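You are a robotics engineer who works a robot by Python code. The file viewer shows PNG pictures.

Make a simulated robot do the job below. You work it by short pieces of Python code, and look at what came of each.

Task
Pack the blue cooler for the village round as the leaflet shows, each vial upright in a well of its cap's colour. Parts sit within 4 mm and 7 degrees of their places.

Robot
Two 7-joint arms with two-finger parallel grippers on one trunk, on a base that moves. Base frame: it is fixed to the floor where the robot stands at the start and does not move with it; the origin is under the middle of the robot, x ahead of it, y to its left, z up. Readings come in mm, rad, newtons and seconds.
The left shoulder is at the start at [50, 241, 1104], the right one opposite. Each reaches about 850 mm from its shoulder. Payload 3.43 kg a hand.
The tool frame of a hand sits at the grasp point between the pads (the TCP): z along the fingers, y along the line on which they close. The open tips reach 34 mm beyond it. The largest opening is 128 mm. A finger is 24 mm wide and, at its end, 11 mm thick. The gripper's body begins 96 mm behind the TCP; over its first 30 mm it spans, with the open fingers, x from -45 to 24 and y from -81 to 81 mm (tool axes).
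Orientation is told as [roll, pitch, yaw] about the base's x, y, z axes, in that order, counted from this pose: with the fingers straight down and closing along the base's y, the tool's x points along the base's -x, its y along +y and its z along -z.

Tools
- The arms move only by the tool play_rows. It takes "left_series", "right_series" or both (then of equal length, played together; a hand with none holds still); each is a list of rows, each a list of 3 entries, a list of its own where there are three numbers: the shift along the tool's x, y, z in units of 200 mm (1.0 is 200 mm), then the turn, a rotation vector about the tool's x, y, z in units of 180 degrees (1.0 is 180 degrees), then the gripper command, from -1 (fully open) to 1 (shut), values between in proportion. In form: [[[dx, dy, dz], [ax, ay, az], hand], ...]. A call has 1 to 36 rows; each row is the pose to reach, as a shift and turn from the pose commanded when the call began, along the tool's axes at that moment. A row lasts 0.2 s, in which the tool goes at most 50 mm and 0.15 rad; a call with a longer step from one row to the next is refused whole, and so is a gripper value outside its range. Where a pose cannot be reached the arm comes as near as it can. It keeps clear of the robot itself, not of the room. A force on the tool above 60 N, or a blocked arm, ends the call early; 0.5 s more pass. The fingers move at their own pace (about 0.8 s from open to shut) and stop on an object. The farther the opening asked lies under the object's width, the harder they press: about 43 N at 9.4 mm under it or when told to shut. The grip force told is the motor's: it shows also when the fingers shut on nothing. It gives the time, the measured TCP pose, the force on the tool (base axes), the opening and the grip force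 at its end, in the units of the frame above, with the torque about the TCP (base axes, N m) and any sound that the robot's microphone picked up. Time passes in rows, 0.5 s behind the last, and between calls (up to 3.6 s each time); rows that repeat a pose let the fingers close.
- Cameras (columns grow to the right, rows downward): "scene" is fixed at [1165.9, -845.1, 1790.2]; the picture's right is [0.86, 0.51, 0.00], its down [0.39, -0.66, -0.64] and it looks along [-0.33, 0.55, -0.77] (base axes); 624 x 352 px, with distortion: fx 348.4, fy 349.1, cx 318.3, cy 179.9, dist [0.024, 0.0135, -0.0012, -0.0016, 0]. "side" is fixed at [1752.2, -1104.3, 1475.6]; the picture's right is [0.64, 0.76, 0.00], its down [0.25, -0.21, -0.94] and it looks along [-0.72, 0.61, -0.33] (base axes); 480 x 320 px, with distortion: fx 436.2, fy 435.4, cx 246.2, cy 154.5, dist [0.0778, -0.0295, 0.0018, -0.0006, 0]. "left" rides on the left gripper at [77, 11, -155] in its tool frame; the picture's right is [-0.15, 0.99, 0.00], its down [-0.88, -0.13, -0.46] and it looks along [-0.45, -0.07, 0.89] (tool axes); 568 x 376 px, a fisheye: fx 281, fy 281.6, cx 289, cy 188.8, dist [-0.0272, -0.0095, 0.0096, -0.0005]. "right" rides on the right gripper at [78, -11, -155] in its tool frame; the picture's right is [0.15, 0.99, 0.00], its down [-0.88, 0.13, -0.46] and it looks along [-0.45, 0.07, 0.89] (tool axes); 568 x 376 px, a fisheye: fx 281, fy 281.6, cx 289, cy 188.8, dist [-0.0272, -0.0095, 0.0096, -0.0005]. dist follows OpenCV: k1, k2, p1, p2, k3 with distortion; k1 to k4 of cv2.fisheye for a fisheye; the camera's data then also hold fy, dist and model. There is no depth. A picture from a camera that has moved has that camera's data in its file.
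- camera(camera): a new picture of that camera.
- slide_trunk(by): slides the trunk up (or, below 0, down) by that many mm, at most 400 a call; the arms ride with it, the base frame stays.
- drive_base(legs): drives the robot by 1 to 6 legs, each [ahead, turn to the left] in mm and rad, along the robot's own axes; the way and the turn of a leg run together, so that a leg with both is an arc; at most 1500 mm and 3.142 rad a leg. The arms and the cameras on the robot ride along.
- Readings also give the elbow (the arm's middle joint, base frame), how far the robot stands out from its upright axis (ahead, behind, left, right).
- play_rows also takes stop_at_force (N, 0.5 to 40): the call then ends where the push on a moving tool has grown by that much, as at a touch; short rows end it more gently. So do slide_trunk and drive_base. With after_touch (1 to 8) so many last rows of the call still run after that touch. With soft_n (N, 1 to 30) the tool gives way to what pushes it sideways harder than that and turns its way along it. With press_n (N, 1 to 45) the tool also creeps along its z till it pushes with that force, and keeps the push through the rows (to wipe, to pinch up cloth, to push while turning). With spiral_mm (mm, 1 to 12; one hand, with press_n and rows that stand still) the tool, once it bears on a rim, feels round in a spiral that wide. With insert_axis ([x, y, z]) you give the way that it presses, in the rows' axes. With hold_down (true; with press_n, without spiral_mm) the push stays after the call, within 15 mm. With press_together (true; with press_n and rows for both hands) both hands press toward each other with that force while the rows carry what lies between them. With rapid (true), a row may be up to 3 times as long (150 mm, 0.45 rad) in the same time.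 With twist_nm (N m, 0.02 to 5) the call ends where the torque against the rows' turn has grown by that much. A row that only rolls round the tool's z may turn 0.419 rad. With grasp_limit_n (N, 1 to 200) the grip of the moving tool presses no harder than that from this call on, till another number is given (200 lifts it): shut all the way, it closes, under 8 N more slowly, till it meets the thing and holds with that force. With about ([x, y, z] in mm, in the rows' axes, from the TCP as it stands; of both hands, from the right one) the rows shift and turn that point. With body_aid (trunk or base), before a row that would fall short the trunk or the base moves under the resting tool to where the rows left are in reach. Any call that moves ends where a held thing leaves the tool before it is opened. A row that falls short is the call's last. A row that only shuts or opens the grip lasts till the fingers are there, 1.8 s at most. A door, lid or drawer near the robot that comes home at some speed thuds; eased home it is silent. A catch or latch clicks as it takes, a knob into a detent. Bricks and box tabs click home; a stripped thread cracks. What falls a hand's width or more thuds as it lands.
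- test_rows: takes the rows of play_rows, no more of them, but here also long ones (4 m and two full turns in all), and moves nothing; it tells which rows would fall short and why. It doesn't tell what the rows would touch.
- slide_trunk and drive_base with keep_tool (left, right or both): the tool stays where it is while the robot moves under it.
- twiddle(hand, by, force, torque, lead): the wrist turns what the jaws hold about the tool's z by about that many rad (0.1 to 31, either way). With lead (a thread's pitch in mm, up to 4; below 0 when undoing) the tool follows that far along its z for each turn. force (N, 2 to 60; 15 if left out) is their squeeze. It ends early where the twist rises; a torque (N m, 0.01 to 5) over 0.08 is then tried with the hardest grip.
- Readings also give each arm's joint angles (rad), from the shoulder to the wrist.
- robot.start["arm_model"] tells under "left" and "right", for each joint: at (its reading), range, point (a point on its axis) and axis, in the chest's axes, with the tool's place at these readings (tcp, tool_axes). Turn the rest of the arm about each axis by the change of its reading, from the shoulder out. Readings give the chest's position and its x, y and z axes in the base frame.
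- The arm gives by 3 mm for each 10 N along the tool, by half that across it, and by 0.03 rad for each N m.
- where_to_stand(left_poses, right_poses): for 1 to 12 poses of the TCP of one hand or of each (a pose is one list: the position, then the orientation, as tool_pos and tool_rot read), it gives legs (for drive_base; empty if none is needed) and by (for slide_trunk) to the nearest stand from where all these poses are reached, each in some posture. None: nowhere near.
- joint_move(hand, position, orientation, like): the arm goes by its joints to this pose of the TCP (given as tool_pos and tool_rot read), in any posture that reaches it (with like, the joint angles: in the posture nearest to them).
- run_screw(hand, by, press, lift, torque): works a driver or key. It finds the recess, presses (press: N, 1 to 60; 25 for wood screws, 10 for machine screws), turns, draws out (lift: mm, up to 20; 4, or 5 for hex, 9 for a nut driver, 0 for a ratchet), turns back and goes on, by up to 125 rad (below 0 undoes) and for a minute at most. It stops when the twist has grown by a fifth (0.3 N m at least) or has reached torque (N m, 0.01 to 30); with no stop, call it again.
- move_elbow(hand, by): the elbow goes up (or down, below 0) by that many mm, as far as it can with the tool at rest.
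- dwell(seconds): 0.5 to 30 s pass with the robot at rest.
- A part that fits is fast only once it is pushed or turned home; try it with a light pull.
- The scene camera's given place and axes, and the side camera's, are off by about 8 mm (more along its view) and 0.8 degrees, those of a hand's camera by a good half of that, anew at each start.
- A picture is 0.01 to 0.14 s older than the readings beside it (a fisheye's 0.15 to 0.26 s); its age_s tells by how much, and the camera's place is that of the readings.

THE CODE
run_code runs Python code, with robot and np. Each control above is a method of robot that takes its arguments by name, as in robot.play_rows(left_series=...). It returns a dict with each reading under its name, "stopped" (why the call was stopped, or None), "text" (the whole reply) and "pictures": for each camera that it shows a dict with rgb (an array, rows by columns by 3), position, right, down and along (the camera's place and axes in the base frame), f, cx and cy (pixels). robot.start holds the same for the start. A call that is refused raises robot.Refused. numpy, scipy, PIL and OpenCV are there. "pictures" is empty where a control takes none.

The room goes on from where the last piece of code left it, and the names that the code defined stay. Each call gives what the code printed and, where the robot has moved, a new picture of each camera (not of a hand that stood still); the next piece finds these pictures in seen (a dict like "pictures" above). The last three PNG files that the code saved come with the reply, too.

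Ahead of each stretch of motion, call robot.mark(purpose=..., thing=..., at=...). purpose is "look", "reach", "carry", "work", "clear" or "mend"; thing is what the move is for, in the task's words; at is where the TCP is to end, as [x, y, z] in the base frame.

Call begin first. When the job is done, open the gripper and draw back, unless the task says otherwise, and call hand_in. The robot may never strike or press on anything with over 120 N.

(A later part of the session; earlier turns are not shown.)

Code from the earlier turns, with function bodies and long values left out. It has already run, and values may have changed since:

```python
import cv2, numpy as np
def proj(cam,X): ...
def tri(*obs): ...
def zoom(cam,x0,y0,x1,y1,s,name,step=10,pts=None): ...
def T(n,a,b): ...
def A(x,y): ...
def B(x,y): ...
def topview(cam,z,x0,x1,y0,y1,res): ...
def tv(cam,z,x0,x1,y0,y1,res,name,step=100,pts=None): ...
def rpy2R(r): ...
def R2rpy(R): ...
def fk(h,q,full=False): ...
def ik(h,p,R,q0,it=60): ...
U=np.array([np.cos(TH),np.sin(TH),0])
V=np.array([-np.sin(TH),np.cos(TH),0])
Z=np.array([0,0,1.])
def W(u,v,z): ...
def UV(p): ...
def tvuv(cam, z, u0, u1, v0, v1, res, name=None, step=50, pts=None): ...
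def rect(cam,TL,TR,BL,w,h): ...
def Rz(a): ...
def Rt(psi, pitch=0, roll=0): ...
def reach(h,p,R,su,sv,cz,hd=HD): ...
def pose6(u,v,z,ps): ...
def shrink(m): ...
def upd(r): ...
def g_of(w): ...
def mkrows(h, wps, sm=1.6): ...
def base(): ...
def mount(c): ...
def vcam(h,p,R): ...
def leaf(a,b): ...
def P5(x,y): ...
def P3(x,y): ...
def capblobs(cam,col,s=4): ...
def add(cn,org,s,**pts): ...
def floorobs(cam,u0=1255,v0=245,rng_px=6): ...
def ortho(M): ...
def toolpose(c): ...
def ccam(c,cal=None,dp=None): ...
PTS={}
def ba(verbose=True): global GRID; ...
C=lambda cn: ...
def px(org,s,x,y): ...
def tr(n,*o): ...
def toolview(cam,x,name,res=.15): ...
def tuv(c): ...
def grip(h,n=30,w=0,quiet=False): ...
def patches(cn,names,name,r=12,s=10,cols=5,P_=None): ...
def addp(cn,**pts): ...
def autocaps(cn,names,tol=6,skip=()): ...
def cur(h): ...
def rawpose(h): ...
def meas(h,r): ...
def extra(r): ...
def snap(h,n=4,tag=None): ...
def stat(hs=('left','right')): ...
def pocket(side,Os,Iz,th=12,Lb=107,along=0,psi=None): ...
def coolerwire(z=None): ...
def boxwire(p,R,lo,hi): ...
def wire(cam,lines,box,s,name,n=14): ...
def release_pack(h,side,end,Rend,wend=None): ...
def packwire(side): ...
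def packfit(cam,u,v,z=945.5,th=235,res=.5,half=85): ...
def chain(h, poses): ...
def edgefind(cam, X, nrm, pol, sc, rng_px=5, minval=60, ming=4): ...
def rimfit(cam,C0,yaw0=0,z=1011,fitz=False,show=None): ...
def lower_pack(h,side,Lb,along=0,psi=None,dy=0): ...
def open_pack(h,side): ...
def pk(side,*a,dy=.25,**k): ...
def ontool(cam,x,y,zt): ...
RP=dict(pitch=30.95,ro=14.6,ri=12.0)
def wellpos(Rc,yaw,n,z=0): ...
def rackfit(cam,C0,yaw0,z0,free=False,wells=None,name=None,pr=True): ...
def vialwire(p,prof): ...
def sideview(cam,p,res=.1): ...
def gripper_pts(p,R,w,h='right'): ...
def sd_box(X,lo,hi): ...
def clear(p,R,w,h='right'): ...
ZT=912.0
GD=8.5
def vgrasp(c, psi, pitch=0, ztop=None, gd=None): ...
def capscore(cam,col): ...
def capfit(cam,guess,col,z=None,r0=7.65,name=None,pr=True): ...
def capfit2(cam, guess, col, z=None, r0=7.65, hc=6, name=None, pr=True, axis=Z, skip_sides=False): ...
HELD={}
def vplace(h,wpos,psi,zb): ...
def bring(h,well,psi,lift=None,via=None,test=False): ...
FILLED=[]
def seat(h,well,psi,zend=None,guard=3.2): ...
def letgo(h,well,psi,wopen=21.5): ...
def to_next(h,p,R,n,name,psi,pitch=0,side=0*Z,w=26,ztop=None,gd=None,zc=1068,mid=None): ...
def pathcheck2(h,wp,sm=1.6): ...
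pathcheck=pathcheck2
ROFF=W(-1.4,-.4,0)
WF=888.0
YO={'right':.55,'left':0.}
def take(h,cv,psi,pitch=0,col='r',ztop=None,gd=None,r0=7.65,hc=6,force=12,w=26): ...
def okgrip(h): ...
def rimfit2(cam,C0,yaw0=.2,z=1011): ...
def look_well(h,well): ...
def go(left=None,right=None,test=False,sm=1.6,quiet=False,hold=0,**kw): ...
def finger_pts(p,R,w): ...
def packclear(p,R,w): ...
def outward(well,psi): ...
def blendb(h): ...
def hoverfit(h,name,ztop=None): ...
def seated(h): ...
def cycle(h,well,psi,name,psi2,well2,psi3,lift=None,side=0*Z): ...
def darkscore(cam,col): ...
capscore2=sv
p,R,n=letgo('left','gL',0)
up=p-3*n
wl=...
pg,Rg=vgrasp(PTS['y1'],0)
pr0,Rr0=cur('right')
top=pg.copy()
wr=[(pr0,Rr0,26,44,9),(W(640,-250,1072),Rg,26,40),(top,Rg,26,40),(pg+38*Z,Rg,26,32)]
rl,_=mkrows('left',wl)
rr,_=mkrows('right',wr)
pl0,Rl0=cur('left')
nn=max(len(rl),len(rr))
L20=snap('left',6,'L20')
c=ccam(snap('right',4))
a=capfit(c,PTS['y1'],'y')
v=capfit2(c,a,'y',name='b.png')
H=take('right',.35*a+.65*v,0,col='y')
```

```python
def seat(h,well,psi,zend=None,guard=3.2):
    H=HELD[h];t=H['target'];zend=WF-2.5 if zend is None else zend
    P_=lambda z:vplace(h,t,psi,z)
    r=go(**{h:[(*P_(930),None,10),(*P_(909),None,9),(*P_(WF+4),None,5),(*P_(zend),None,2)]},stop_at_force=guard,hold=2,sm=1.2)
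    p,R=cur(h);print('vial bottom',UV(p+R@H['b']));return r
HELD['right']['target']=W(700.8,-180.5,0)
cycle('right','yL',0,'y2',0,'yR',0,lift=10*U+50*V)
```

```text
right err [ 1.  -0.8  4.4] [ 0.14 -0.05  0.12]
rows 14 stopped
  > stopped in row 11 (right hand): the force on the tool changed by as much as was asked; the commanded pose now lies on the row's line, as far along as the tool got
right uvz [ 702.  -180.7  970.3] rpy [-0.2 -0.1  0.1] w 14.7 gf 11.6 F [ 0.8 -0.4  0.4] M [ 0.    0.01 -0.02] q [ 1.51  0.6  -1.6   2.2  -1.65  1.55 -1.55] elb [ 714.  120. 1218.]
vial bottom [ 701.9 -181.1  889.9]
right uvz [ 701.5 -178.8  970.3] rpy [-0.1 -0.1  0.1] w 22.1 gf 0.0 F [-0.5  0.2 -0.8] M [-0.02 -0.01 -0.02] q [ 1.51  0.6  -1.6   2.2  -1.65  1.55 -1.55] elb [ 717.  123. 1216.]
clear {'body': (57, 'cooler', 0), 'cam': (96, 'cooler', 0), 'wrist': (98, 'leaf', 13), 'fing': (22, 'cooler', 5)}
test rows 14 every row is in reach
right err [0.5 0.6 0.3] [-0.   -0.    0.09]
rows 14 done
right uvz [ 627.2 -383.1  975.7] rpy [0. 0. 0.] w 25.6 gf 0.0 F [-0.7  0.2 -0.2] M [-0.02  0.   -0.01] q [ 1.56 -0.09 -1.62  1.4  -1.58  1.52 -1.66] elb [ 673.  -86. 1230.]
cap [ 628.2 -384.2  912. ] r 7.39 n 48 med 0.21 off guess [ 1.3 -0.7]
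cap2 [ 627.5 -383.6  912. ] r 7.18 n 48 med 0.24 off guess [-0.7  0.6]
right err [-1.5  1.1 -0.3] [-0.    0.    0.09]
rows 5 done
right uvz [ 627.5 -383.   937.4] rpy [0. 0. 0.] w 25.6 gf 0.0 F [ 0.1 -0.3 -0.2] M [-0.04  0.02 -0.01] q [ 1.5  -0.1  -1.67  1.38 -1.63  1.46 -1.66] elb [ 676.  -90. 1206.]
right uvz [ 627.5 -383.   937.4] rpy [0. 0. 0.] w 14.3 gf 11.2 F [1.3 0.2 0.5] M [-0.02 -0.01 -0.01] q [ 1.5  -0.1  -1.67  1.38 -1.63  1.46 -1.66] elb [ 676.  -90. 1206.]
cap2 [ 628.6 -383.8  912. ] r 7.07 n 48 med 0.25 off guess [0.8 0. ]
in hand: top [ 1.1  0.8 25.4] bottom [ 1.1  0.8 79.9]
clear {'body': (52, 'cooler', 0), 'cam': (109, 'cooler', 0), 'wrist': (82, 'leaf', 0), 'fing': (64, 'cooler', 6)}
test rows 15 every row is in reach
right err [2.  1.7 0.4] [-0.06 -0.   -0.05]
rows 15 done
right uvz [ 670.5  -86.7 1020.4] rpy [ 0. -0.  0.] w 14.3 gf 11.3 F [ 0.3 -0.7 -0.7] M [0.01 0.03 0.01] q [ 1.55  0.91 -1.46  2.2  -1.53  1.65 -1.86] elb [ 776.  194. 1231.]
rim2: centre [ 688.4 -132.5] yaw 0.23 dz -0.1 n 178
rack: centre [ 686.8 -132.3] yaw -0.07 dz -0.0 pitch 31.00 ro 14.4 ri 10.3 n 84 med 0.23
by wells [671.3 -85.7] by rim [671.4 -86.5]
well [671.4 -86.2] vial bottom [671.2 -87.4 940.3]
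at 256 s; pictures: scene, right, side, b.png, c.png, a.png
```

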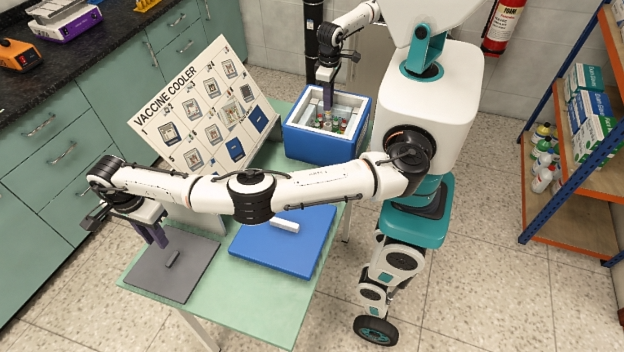

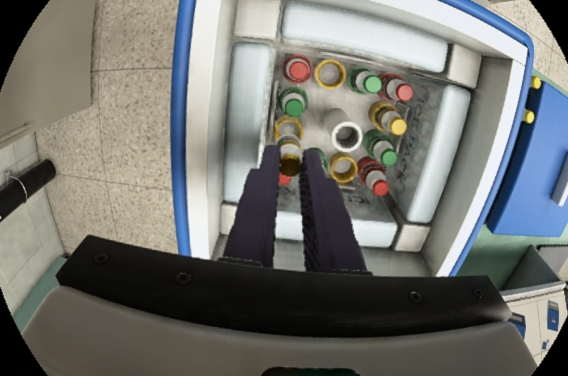

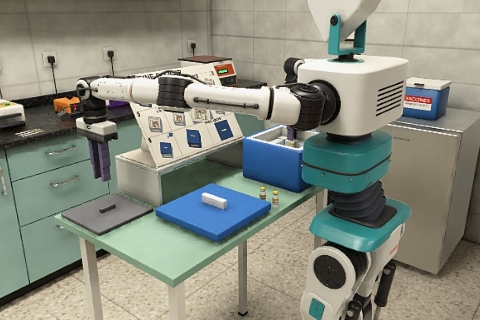

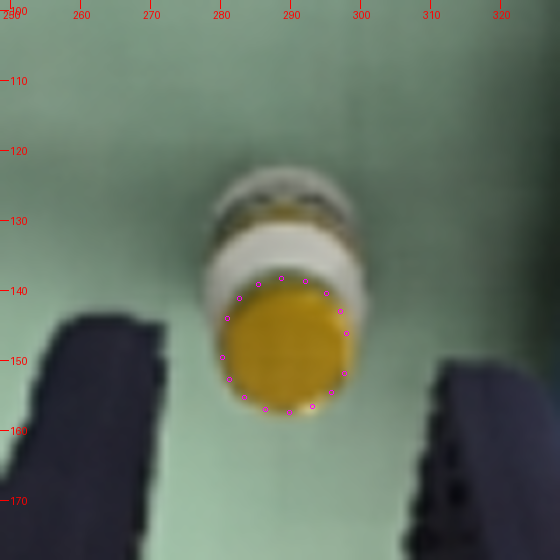

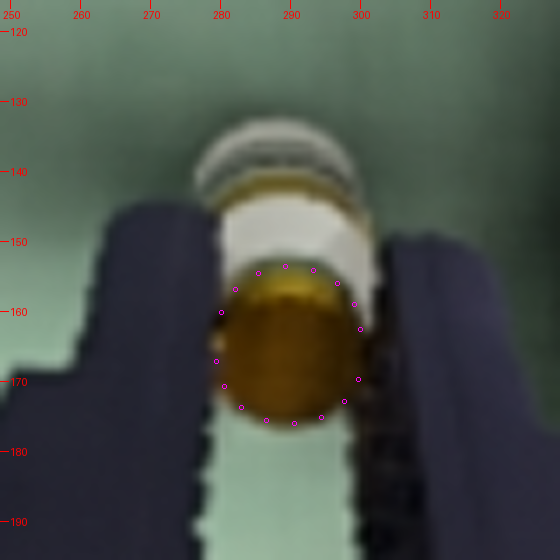

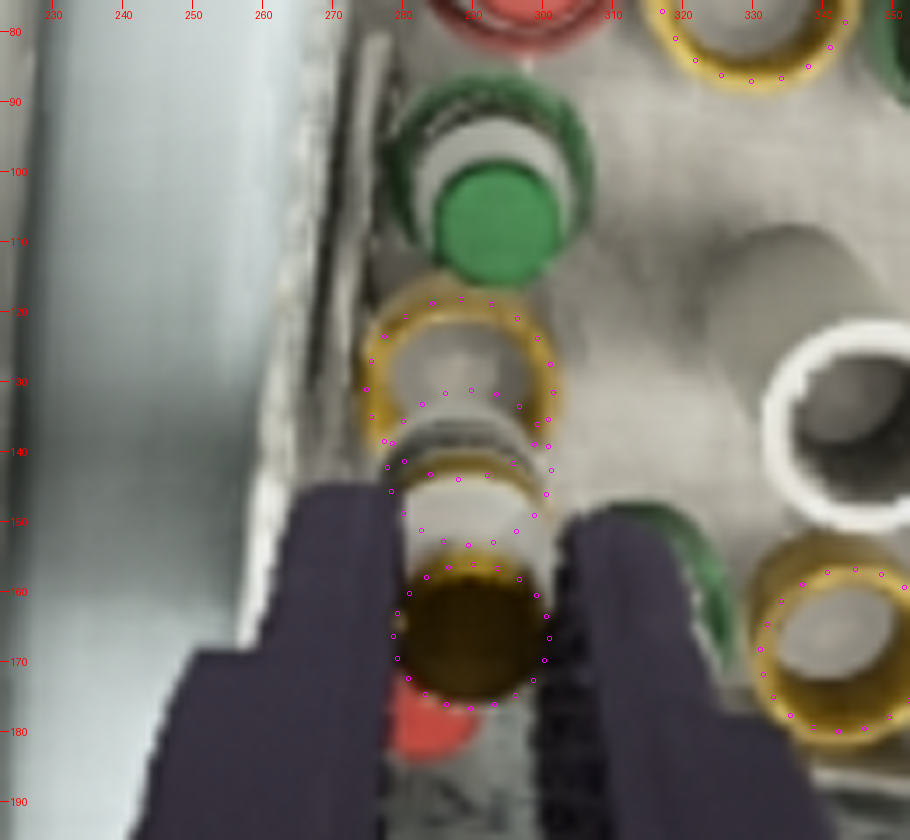

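```python
HELD['right']['b'][1]=.3;HELD['right']['target']=W(671.4,-86.1,0)
cycle('right','yR',0,'y3',-90,'yF',-90,lift=-20*U+50*V)
```

```text
right err [-1.  -0.7  3.8] [-0.06  0.06 -0.05]
rows 14 stopped
  > stopped in row 12 (right hand): the force on the tool changed by as much as was asked; the commanded pose now lies on the row's line, as far along as the tool got
right uvz [669.8 -86.5 969.5] rpy [ 0.1 -0.1 -0. ] w 14.3 gf 11.5 F [ 0.1 -0.7  0. ] M [-0.    0.03 -0.02] q [ 1.45  0.91 -1.53  2.19 -1.66  1.57 -1.87] elb [ 776.  194. 1207.]
vial bottom [670.4 -86.9 889.3]
right uvz [670.3 -87.6 969.5] rpy [ 0. -0.  0.] w 21.7 gf 0.0 F [ 0.4  0.7 -0.6] M [ 0.04 -0.02  0.01] q [ 1.45  0.9  -1.52  2.19 -1.66  1.57 -1.87] elb [ 776.  192. 1208.]
clear {'body': (57, 'cooler', 0), 'cam': (96, 'cooler', 0), 'wrist': (121, 'cooler', 0), 'fing': (22, 'cooler', 8)}
test rows 20 every row is in reach
right err [-0.3 -1.6  2.1] [0.29 0.   0.13]
rows 20 done
right uvz [ 754.8 -386.   976.7] rpy [  0.   -0.1 -89.9] w 25.9 gf 0.0 F [-0.3 -0.  -0.1] M [0.02 0.01 0.  ] q [ 1.67 -0.14 -1.69  1.78 -1.5   1.43  0.33] elb [ 675. -100. 1256.]
cap [ 754.4 -384.4  912. ] r 7.57 n 48 med 0.24 off guess [-0.6  0.7]
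cap2 [ 754.3 -383.5  912. ] r 7.90 n 48 med 0.25 off guess [-0.1  0.9]
right err [-1.2 -0.3  0.3] [-0.29 -0.23  0.13]
rows 5 done
right uvz [ 754.7 -383.9  937.6] rpy [ -0.1   0.1 -90. ] w 25.9 gf 0.1 F [0.1 0.4 0.2] M [-0.01  0.02 -0.03] q [ 1.6  -0.14 -1.77  1.78 -1.58  1.36  0.34] elb [ 676. -102. 1234.]
right uvz [ 754.7 -383.9  937.6] rpy [ -0.1   0.1 -90. ] w 14.7 gf 11.8 F [-0.4  0.5 -0.5] M [0.01 0.04 0.01] q [ 1.6  -0.14 -1.77  1.78 -1.58  1.36  0.34] elb [ 676. -102. 1234.]
cap2 [ 754.  -383.9  912. ] r 7.38 n 48 med 0.27 off guess [-0.3 -0. ]
in hand: top [-0.1  0.7 25.6] bottom [-0.2  0.7 80.1]
clear {'body': (85, 'cooler', 0), 'cam': (143, 'cooler', 14), 'wrist': (104, 'cooler', 0), 'fing': (64, 'cooler', 7)}
test rows 15 every row is in reach
right err [ 0.7 -0.1  1.2] [-0.09 -0.16 -0.02]
rows 15 done
right uvz [ 641.8 -148.8 1020.9] rpy [ -0.1   0.1 -90. ] w 14.7 gf 11.5 F [0.3 0.7 0. ] M [-0.01  0.   -0.04] q [ 1.65  0.68 -1.57  2.03 -1.49  1.59 -0.23] elb [ 725.  138. 1248.]
rim2: centre [ 686.2 -133. ] yaw 0.28 dz 0.3 n 197
rack: centre [ 685.  -133.5] yaw 0.70 dz 0.0 pitch 31.00 ro 14.8 ri 10.0 n 54 med 0.27
by wells [ 638.7 -149.5] by rim [ 638.4 -149. ]
well [ 638.5 -149.2] vial bottom [ 641.3 -149.   940.4]
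at 271 s; pictures: scene, right, side, b.png, c.png, a.png
```

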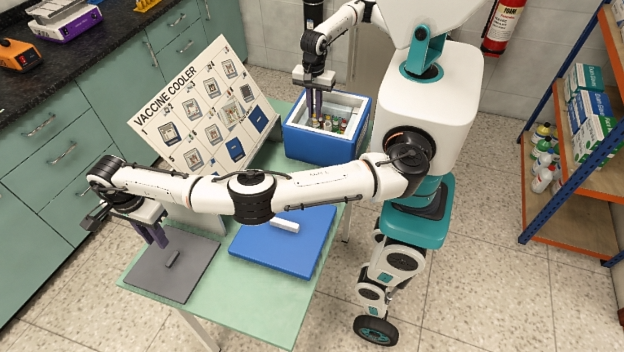

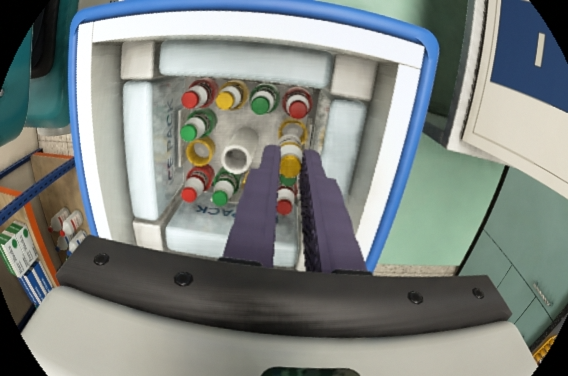

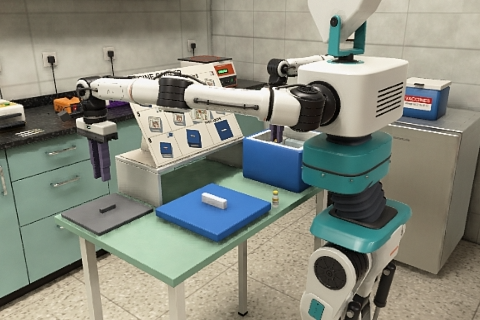

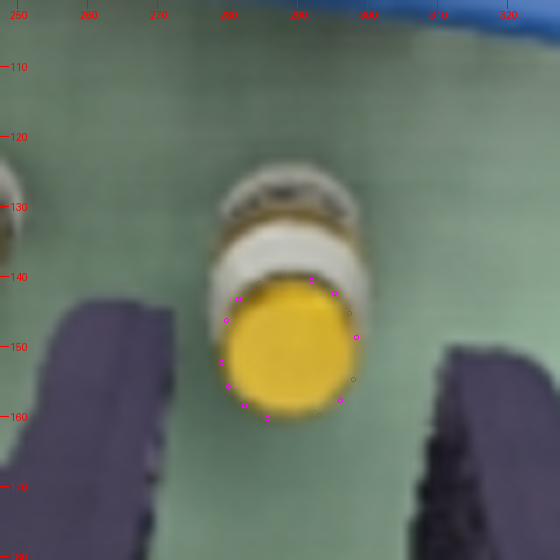

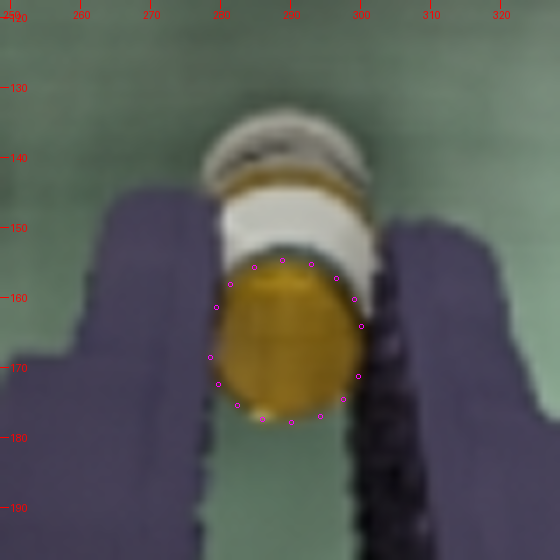

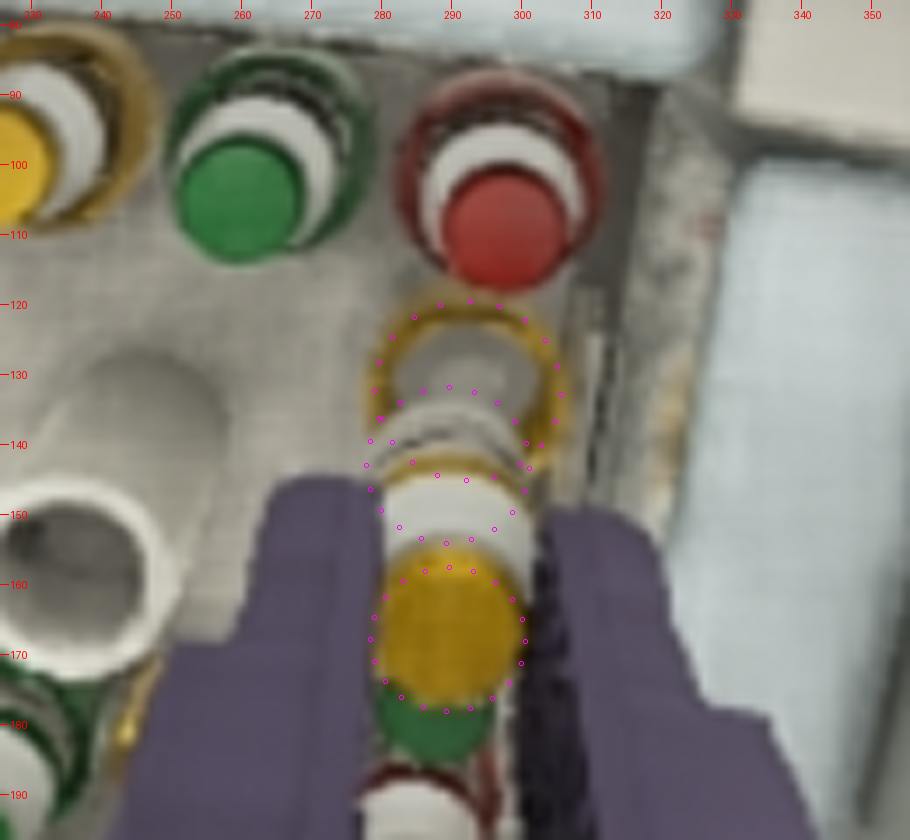

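```python
import inspect
print(HELD, FILLED)
print(stat())
```

```text
{'right': {'b': array([1.59825784e-02, 7.12107855e-01, 8.02295130e+01]), 't': array([-0.08633567,  0.65875257, 25.55912647]), 'R': array([[ 0.19146381, -0.98149858,  0.00146596],
       [-0.98149853, -0.19146566, -0.00124135],
       [ 0.00149907, -0.00120116, -0.99999816]]), 'psi': -90, 'col': 'y', 'c': {'f': 281.0, 'fy': 281.6, 'cx': 289.0, 'cy': 188.8, 'dist': array([-0.0272, -0.0095,  0.0096, -0.0005]), 'model': 'fisheye', 'rgb': array([[[0, 0, 0],
        [0, 0, 0],
        [0, 0, 0],
        ...,
        [0, 0, 0],
        [0, 0, 0],
        [0, 0, 0]],

       [[0, 0, 0],
        [0, 0, 0],
        [0, 0, 0],
        ...,
        [0, 0, 0],
        [0, 0, 0],
        [0, 0, 0]],

       [[0, 0, 0],
        [0, 0, 0],
        [0, 0, 0],
        ...,
        [0, 0, 0],
        [0, 0, 0],
        [0, 0, 0]],

       ...,

       [[0, 0, 0],
        [0, 0, 0],
        [0, 0, 0],
        ...,
        [0, 0, 0],
        [0, 0, 0],
        [0, 0, 0]],

       [[0, 0, 0],
        [0, 0, 0],
        [0, 0, 0],
        ...,
        [0, 0, 0],
        [0, 0, 0],
        [0, 0, 0]],

       [[0, 0, 0],
        [0, 0, 0],
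        [0, 0, 0],
        ...,
        [0, 0, 0],
        [0, 0, 0],
        [0, 0, 0]]], shape=(376, 568, 3), dtype=uint8), 'name': 'right', 'tp': array([ 814.06355559, -232.86874678,  937.56      ]), 'tR': array([[ 0.19146381, -0.98149858,  0.00146596],
       [-0.98149853, -0.19146566, -0.00124135],
       [ 0.00149907, -0.00120116, -0.99999816]]), 'position': array([ 837.53900813, -302.49149289, 1087.36079327]), 'right': array([-0.9455535 , -0.32546479, -0.00111956]), 'down': array([-0.29046763,  0.84231658,  0.45401688]), 'along': array([-0.14682348,  0.42962245, -0.89099238])}, 'target': array([655.22965197, -24.65793013,   0.        ]), 'hc': {'f': 281.0, 'fy': 281.6, 'cx': 289.0, 'cy': 188.8, 'dist': array([-0.0272, -0.0095,  0.0096, -0.0005]), 'model': 'fisheye', 'rgb': array([[[0, 0, 0],
        [0, 0, 0],
        [0, 1, 0],
        ...,
        [0, 0, 0],
        [0, 0, 0],
        [0, 0, 0]],

       [[0, 0, 0],
        [0, 0, 0],
        [0, 0, 0],
        ...,
        [0, 0, 0],
        [0, 0, 0],
        [0, 0, 0]],

       [[0, 0, 0],
        [0, 0, 0],
        [0, 0, 0],
        ...,
        [0, 0, 0],
        [0, 0, 0],
        [0, 0, 0]],

       ...,

       [[0, 0, 0],
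        [0, 0, 0],
        [0, 0, 0],
        ...,
        [0, 0, 0],
        [0, 0, 0],
        [0, 0, 0]],

       [[0, 0, 0],
        [0, 0, 0],
        [0, 0, 0],
        ...,
        [0, 0, 0],
        [0, 0, 0],
        [0, 0, 0]],

       [[0, 0, 0],
        [0, 0, 0],
        [0, 0, 0],
        ...,
        [0, 0, 0],
        [0, 0, 0],
        [0, 0, 0]]], shape=(376, 568, 3), dtype=uint8), 'name': 'right', 'tp': array([ 658.36807229,  -23.63368332, 1020.64444567]), 'tR': array([[ 0.19124328, -0.98153814,  0.00298273],
       [-0.98154009, -0.19124885, -0.00171083],
       [ 0.00224969, -0.00260048, -0.99999409]]), 'position': array([ 681.60077459,  -93.19133886, 1170.51330639]), 'right': array([-0.94562299, -0.32525589, -0.00240153]), 'down': array([-0.29096894,  0.84259379,  0.45318073]), 'along': array([-0.14537619,  0.42923689, -0.89141542])}, 'agree': np.float64(0.5650210977187473)}, 'left': {'b': array([-1.95606289e-01,  4.18946248e-03,  8.00602253e+01]), 't': array([-0.24463789,  0.03691699, 25.56025721]), 'R': array([[ 9.81534595e-01,  1.91283163e-01, -7.68183709e-04],
       [ 1.91282590e-01, -9.81534712e-01, -7.61506719e-04],
       [-8.99662389e-04,  6.00505020e-04, -9.99999415e-01]]), 'psi': 0, 'col': 'g', 'c': {'f': 281.0, 'fy': 281.6, 'cx': 289.0, 'cy': 188.8, 'dist': array([-0.0272, -0.0095,  0.0096, -0.0005]), 'model': 'fisheye', 'rgb': array([[[0, 0, 0],
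        [0, 0, 0],
        [0, 0, 0],
        ...,
        [0, 0, 0],
        [0, 1, 1],
        [0, 0, 0]],

       [[0, 0, 0],
        [0, 0, 0],
        [0, 0, 0],
        ...,
        [0, 0, 0],
        [0, 0, 0],
        [0, 0, 0]],

       [[0, 0, 0],
        [0, 0, 0],
        [0, 0, 0],
        ...,
        [0, 0, 0],
        [0, 0, 0],
        [0, 0, 0]],

       ...,

       [[0, 0, 0],
        [0, 0, 0],
        [0, 0, 0],
        ...,
        [0, 0, 0],
        [0, 0, 0],
        [0, 0, 0]],

       [[0, 0, 1],
        [0, 0, 0],
        [0, 0, 0],
        ...,
        [0, 0, 1],
        [0, 0, 0],
        [0, 0, 0]],

       [[0, 0, 0],
        [0, 0, 0],
        [1, 1, 1],
        ...,
        [0, 0, 0],
        [0, 0, 0],
        [0, 0, 0]]], shape=(376, 568, 3), dtype=uint8), 'name': 'left', 'tp': array([ 693.04675207, -597.6214376 ,  937.56      ]), 'tR': array([[ 9.81534595e-01,  1.91283163e-01, -7.68183709e-04],
       [ 1.91282590e-01, -9.81534712e-01, -7.61506719e-04],
       [-8.99662389e-04,  6.00505020e-04, -9.99999415e-01]]), 'position': array([ 780.09070388, -598.72657205, 1101.28156033]), 'right': array([ 0.04704326, -0.99889217, -0.00117089]), 'down': array([-0.88841502, -0.04237608,  0.45708098]), 'along': array([-0.45662423, -0.02046234, -0.88942431])}, 'target': array([691.18248139, -47.08117897,   0.        ]), 'hc': {'f': 281.0, 'fy': 281.6, 'cx': 289.0, 'cy': 188.8, 'dist': array([-0.0272, -0.0095,  0.0096, -0.0005]), 'model': 'fisheye', 'rgb': array([[[0, 0, 0],
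        [0, 0, 0],
        [0, 0, 0],
        ...,
        [0, 0, 0],
        [0, 0, 0],
        [0, 0, 0]],

       [[0, 0, 0],
        [0, 0, 0],
        [0, 0, 0],
        ...,
        [0, 0, 0],
        [0, 0, 0],
        [0, 0, 0]],

       [[0, 0, 0],
        [0, 0, 0],
        [0, 0, 0],
        ...,
        [0, 0, 0],
        [0, 0, 0],
        [0, 0, 0]],

       ...,

       [[0, 0, 0],
        [0, 0, 0],
        [0, 0, 0],
        ...,
        [0, 0, 0],
        [0, 0, 0],
        [0, 0, 0]],

       [[0, 0, 0],
        [0, 0, 0],
        [0, 0, 0],
        ...,
        [1, 0, 0],
        [0, 0, 0],
        [0, 0, 0]],

       [[0, 0, 0],
        [0, 0, 0],
        [0, 0, 0],
        ...,
        [0, 0, 0],
        [0, 0, 0],
        [0, 0, 0]]], shape=(376, 568, 3), dtype=uint8), 'name': 'left', 'tp': array([ 692.18448328,  -47.13604683, 1020.29354778]), 'tR': array([[ 9.81523052e-01,  1.91343709e-01, -2.88393165e-04],
       [ 1.91343398e-01, -9.81522768e-01, -8.71523800e-04],
       [-4.49825054e-04,  8.00238572e-04, -9.99999579e-01]]), 'position': array([ 779.14994907,  -48.21777547, 1184.05696802]), 'right': array([ 0.04710575, -0.99888937, -0.00103845]), 'down': array([-0.88863157, -0.04238094,  0.45665938]), 'along': array([-0.45619621, -0.02058848, -0.88964101])}, 'agree': np.float64(1.0441800659692575)}} ['rFR', 'rNL', 'rNR', 'rFL', 'gF', 'gN', 'gR', 'gL', 'yL', 'yR']
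left uvz [ 430.3 -744.2 1010.4] rpy [ -0.1  -0.  -90. ] w 27.8 gf 0.1 F [ 0.4 -0.1 -0.9] M [-0.03  0.01  0.  ] q [ 1.74  0.72 -1.96  0.69  1.86 -1.5  -1.62] elb [ 729. -712. 1262.]
right uvz [ 641.8 -148.8 1020.6] rpy [ -0.1   0.1 -90. ] w 14.7 gf 11.5 F [0.3 0.7 0. ] M [-0.01  0.   -0.04] q [ 1.65  0.68 -1.57  2.03 -1.49  1.59 -0.23] elb [ 725.  138. 1248.]
None
at 271 s; pictures: none, as the robot has not moved
```

```python
print(UV(HELD['right']['target']),UV(PTS['y4']))
robot.mark(purpose='carry',thing='yellow vial to its well',at=list(map(float,vplace('right',HELD['right']['target'],-90,WF)[0])))
cycle('right','yF',-90,'y4',-90,'yN',-90,lift=-20*U+50*V)
```

```text
[ 638.5 -149.2    0. ] [ 802.5 -382.7  910.9]
right err [0.  0.8 4. ] [-0.09 -0.05 -0.08]
rows 14 stopped
  > stopped in row 12 (right hand): the force on the tool changed by as much as was asked; the commanded pose now lies on the row's line, as far along as the tool got
right uvz [ 639.1 -148.3  969.7] rpy [ -0.1   0.2 -90. ] w 14.7 gf 12.1 F [ 0.6 -0.2  1.6] M [-0.   -0.01  0.  ] q [ 1.55  0.67 -1.63  2.02 -1.61  1.51 -0.23] elb [ 725.  137. 1221.]
vial bottom [ 638.6 -148.5  889.5]
right uvz [ 640.6 -148.7  969.7] rpy [ -0.1   0.1 -90. ] w 21.3 gf 0.0 F [0.8 0.3 0.3] M [ 0.02 -0.    0.03] q [ 1.55  0.67 -1.63  2.02 -1.61  1.52 -0.23] elb [ 727.  138. 1222.]
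clear {'body': (57, 'cooler', 0), 'cam': (96, 'cooler', 0), 'wrist': (121, 'cooler', 0), 'fing': (22, 'cooler', 6)}
test rows 15 every row is in reach
right err [-2.1  0.   1.6] [-0.06 -0.06  0.01]
rows 15 done
right uvz [ 801.3 -382.7  976.4] rpy [ -0.   0. -90.] w 26.5 gf 0.0 F [-0.  -0.1 -0.5] M [-0.02  0.01 -0.02] q [ 1.67 -0.18 -1.68  1.9  -1.52  1.42  0.49] elb [ 678. -111. 1258.]
cap [ 802.5 -381.9  912. ] r 7.61 n 48 med 0.21 off guess [-0.   0.7]
cap2 [ 802.4 -380.9  912. ] r 7.63 n 48 med 0.21 off guess [-0.1  1.1]
right err [-0.3 -0.2  0.1] [-0.06 -0.06 -0.05]
rows 5 done
right uvz [ 802.9 -381.3  937.5] rpy [ -0.   0. -90.] w 26.5 gf 0.1 F [-0.4 -0.  -0.1] M [-0.01 -0.01 -0.02] q [ 1.61 -0.19 -1.78  1.9  -1.6   1.36  0.51] elb [ 679. -116. 1238.]
right uvz [ 802.9 -381.3  937.5] rpy [ -0.   0. -90.] w 14.3 gf 10.9 F [-0.1 -0.1  0. ] M [ 0.02 -0.    0.06] q [ 1.61 -0.19 -1.78  1.9  -1.6   1.36  0.51] elb [ 679. -116. 1239.]
cap2 [ 802.2 -381.3  912. ] r 7.28 n 48 med 0.25 off guess [-0.2 -0.1]
in hand: top [ 0.   0.7 25.5] bottom [-0.   0.7 80. ]
clear {'body': (83, 'cooler', 0), 'cam': (143, 'cooler', 14), 'wrist': (103, 'cooler', 0), 'fing': (64, 'cooler', 7)}
test rows 15 every row is in reach
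right err [ 1.3 -0.8  0.6] [ 0.13  0.13 -0.09]
rows 15 done
right uvz [ 732.1 -118.  1020.5] rpy [  0.   -0.  -90.1] w 14.3 gf 11.1 F [ 0.1 -0.3  1. ] M [ 0.02 -0.02  0.02] q [ 1.57  0.84 -1.45  2.39 -1.48  1.66 -0.02] elb [ 763.  177. 1228.]
rim2: centre [ 686.3 -132.2] yaw 0.19 dz -0.6 n 184
rack: centre [ 683.8 -127.6] yaw -6.71 dz -0.0 pitch 31.00 ro 14.7 ri 10.3 n 27 med 0.25
by wells [ 731.8 -117.6] by rim [ 731.4 -117. ]
well [ 731.6 -117.3] vial bottom [ 731.3 -118.   940.8]
at 285 s; pictures: scene, right, side, b.png, c.png, a.png
```

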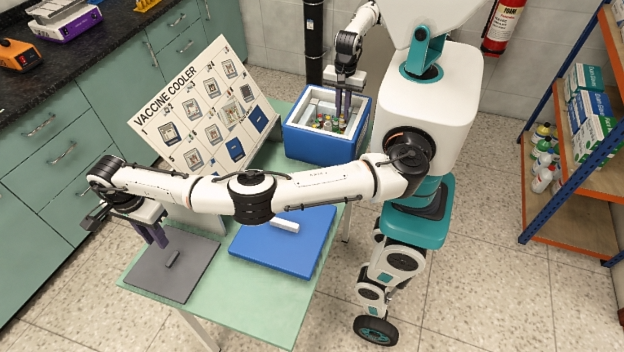

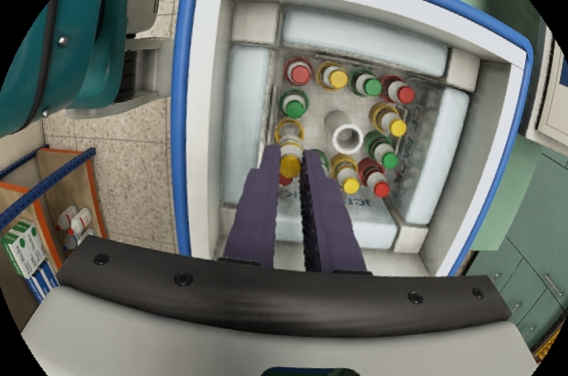

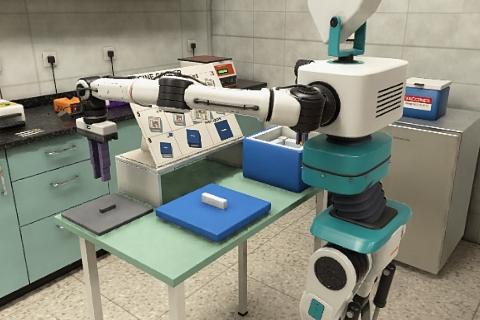

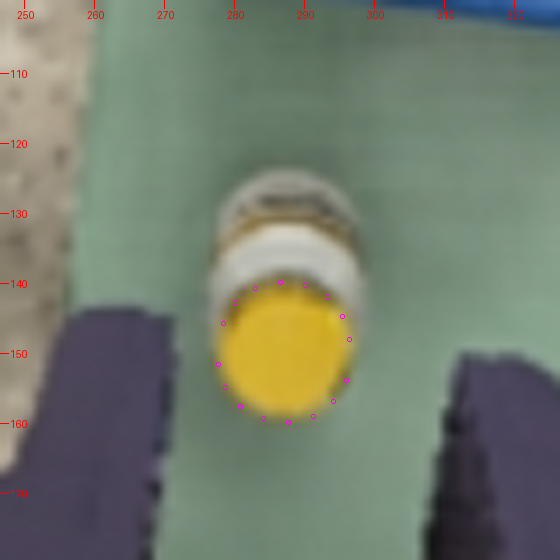

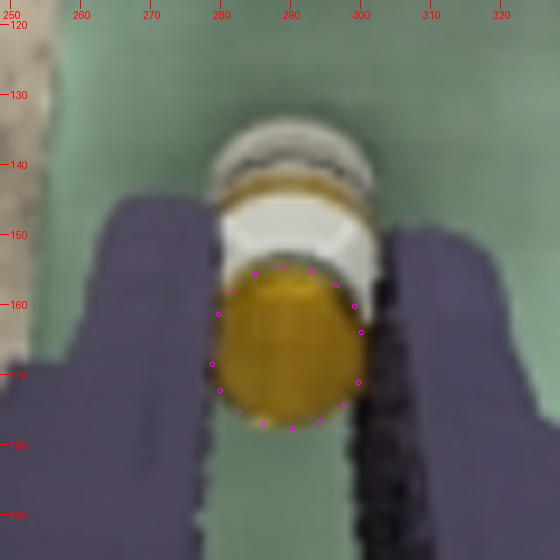

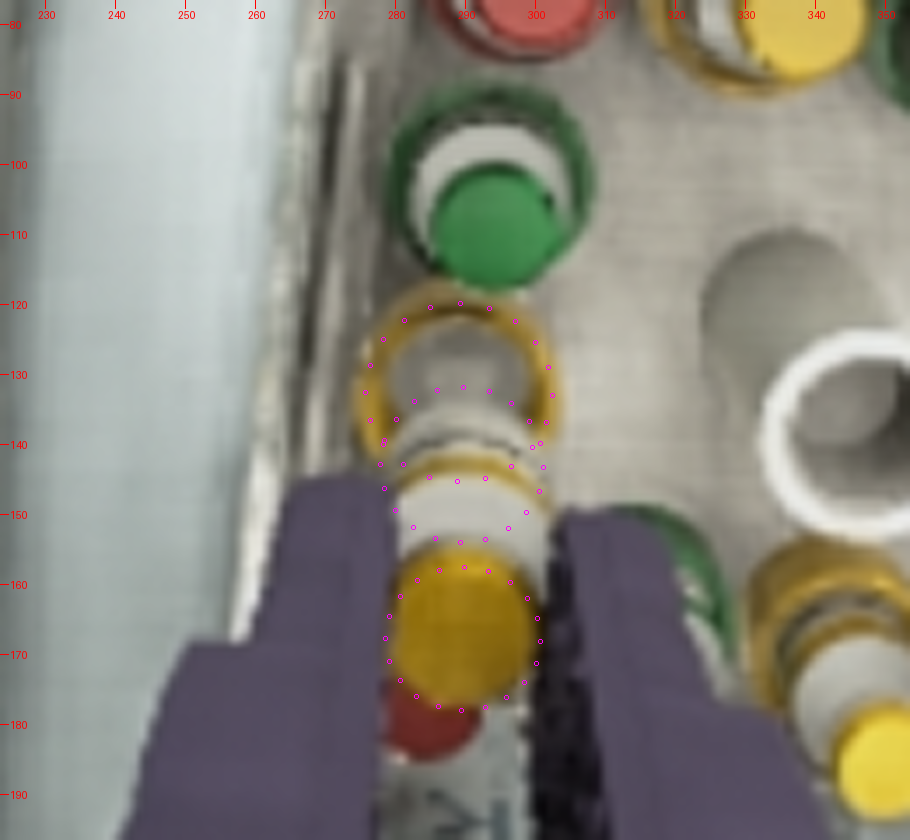

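```python
c=HELD['right']['hc']
ring=lambda cen,r,n=24:[cen+r*np.array([np.cos(a),np.sin(a),0]) for a in np.linspace(0,2*np.pi,n,endpoint=False)]
pc=W(684.9,-132.5,952)
q=proj(c,pc)[0].astype(int)
zoom(c,q[0]-45,q[1]-45,q[0]+35,q[1]+35,11,'a.png',10,proj(c,ring(pc,13)+ring(pc,9.2)+ring(W(684.9,-132.5,888),13)))
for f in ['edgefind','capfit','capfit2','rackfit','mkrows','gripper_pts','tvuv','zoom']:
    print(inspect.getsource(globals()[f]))
print(GD,ZT,YO,ROFF,UV(ROFF),RP)
```

```text
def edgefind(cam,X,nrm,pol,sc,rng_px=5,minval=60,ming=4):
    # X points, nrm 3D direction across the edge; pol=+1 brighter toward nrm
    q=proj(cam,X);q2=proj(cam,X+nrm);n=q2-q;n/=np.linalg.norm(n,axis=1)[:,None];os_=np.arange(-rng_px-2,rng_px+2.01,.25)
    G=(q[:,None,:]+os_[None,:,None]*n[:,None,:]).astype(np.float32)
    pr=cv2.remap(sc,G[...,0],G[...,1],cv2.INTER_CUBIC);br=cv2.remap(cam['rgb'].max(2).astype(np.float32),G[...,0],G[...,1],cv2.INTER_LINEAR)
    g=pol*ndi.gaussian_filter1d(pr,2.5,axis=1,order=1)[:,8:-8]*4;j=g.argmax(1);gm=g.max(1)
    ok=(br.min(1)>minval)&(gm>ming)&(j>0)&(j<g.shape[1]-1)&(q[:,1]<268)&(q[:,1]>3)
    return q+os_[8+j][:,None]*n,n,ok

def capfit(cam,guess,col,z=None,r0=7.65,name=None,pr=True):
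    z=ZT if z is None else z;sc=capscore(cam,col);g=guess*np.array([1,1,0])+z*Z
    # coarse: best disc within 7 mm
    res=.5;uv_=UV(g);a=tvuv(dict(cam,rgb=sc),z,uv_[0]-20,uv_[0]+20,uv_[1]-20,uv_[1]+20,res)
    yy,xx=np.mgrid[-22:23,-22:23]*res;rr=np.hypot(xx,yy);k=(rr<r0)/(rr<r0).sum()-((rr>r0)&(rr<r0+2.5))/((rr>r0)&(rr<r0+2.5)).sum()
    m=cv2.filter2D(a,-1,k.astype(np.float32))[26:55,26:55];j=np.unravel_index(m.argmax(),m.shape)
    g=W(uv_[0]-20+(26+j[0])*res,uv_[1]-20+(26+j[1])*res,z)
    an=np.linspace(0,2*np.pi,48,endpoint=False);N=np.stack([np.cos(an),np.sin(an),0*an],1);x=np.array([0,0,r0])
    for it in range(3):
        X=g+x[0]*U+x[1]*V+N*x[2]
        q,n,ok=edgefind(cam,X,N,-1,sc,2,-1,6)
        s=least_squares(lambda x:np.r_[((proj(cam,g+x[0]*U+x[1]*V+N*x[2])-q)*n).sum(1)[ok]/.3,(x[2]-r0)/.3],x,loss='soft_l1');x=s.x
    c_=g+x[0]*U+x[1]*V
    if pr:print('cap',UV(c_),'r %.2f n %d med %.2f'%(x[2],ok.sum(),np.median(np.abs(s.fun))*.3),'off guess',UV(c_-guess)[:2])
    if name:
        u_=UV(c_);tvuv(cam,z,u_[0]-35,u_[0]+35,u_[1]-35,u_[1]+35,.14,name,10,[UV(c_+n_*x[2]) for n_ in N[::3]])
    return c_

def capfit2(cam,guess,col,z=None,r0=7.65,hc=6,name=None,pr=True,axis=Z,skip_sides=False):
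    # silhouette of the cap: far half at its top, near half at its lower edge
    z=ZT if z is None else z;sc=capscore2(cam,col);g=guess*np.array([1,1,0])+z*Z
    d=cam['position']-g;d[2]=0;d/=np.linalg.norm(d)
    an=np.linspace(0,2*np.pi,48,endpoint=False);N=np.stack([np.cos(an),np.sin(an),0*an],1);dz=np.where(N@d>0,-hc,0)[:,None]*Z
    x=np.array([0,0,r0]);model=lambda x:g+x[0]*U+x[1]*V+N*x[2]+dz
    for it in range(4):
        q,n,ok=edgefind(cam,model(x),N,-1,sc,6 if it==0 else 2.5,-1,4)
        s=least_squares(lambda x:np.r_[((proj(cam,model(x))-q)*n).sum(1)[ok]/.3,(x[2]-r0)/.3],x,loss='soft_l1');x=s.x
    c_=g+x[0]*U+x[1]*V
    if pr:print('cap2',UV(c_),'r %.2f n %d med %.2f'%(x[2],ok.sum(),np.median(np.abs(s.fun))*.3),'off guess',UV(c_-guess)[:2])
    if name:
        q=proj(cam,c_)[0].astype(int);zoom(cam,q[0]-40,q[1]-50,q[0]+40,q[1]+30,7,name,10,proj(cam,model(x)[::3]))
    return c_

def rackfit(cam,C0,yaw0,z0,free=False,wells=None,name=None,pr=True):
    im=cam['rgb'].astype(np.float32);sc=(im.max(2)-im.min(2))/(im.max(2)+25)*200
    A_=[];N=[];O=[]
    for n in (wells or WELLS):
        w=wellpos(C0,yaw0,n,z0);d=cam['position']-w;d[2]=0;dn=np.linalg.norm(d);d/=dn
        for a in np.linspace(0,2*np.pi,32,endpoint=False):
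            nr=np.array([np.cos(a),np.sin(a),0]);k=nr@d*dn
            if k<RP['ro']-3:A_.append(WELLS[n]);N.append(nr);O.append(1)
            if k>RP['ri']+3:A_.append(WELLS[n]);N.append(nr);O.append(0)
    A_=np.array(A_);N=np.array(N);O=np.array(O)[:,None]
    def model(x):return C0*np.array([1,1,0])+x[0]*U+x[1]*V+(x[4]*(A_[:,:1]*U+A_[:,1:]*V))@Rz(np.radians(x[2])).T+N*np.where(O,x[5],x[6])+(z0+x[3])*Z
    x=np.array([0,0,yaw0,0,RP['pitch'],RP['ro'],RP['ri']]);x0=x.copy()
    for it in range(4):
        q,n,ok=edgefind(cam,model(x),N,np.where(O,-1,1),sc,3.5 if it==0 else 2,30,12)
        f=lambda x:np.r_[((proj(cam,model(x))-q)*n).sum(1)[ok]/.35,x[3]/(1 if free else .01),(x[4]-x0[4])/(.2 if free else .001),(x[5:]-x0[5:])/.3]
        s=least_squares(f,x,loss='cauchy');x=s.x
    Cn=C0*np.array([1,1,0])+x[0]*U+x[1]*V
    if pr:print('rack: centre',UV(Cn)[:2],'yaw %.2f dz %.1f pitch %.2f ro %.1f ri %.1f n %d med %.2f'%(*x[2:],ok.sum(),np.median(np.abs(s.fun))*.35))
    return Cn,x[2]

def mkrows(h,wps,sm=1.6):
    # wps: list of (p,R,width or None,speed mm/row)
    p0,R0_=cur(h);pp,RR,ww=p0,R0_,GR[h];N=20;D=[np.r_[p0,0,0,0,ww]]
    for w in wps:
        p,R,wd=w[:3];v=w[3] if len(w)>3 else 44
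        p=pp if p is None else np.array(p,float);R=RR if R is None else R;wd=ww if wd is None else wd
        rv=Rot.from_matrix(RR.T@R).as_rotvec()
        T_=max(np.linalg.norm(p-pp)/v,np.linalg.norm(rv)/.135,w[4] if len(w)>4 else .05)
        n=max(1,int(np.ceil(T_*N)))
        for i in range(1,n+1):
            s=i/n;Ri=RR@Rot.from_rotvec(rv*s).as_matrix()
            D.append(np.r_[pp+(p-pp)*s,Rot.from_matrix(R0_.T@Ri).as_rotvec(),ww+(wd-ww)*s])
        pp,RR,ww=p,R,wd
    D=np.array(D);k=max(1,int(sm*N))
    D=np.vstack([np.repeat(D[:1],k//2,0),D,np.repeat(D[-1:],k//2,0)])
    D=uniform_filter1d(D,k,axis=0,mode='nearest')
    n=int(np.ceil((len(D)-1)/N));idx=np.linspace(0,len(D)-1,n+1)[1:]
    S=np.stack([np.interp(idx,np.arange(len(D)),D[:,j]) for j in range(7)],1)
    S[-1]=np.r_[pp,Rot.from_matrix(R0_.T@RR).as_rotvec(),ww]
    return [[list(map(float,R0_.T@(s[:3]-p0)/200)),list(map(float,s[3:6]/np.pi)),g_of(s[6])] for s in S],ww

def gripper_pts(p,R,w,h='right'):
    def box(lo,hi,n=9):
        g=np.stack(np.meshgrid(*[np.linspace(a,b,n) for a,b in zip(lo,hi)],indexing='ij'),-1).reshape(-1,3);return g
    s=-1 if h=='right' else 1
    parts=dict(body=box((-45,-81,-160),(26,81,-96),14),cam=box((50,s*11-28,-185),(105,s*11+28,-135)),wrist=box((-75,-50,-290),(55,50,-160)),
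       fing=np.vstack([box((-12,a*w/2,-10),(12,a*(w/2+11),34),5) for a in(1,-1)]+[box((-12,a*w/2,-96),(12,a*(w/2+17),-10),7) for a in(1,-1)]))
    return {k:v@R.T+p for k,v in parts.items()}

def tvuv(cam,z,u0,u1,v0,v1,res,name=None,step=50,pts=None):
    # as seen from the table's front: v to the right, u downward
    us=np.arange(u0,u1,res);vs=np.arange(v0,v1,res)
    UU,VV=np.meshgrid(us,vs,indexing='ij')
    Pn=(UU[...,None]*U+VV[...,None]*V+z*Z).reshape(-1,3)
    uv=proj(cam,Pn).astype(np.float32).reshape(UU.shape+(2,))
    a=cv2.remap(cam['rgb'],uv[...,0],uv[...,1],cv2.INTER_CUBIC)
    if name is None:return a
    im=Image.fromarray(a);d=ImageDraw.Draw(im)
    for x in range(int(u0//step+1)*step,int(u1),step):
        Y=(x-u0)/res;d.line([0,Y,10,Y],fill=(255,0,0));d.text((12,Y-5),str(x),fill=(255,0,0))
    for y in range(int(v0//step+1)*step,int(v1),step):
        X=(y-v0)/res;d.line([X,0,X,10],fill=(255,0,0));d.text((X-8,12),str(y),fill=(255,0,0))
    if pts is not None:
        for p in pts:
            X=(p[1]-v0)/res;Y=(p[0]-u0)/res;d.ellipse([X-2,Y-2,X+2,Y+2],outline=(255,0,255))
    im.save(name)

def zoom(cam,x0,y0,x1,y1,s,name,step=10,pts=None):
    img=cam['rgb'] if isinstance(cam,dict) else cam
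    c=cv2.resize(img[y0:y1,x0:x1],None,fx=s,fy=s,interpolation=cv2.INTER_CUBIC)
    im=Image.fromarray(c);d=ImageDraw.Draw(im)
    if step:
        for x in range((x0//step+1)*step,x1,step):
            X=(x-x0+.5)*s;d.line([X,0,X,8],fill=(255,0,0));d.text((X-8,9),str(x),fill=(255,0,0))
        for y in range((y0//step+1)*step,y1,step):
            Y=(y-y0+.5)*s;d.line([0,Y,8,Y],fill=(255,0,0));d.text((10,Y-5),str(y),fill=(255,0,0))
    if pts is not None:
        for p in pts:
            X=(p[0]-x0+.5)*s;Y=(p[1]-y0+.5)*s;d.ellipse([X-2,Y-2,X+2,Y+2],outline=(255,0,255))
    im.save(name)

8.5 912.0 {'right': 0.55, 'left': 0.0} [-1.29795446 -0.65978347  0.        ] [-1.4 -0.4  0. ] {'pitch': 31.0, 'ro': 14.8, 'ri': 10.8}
at 285 s; pictures: a.png
```

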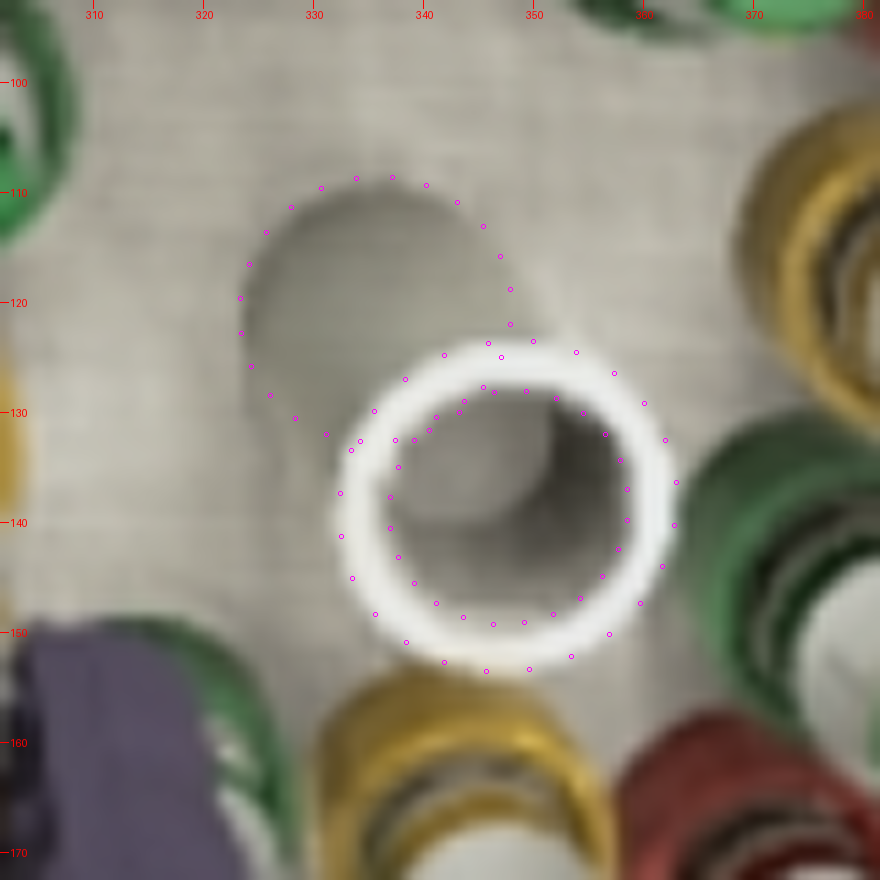

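```python
for z in (918,921,924,927,930):
    print(z,proj(c,W(684.9,-132.5,z))[0].round(1),proj(c,W(684.9-9.2,-132.5,z))[0].round(1),proj(c,W(684.9,-132.5+9.2,z))[0].round(1))
zoom(c,q[0]-25,q[1]-25,q[0]+25,q[1]+25,16,'a.png',10,proj(c,ring(pc,9.2)+ring(W(684.9,-132.5,924),9.2)))
for psi in (0,-60,-90):
    pg,Rg=vgrasp(PTS['o'],psi,0,899.5)
    print(psi,UV(pg),clear(pg,Rg,25))
    chain('right',[(pg+140*Z,Rg),(pg,Rg)])
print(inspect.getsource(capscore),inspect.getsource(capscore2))
```

```text
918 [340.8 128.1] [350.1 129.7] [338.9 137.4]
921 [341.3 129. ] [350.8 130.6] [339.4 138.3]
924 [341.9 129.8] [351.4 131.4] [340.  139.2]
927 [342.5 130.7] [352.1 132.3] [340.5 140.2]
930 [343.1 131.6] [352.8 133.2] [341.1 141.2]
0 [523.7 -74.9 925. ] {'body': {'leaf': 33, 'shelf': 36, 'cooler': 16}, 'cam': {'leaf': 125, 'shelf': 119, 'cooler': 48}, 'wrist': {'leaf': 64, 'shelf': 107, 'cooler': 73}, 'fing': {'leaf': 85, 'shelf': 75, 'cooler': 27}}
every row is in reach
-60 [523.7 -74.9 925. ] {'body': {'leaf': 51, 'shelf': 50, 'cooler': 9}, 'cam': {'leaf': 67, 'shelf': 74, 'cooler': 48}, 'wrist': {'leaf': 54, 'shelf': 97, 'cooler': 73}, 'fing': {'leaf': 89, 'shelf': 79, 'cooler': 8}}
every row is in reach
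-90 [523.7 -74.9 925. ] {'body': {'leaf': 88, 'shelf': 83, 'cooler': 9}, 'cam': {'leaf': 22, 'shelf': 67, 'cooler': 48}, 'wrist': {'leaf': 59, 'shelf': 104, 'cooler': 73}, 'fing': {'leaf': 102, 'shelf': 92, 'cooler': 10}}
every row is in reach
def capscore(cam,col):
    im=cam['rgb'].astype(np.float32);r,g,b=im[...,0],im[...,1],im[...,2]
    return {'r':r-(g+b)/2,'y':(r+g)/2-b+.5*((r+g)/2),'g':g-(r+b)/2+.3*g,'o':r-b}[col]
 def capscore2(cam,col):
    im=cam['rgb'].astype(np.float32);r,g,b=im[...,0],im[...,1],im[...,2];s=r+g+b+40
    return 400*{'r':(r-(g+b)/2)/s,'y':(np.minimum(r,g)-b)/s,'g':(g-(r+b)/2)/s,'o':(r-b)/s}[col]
at 285 s; pictures: scene, side, a.png
```

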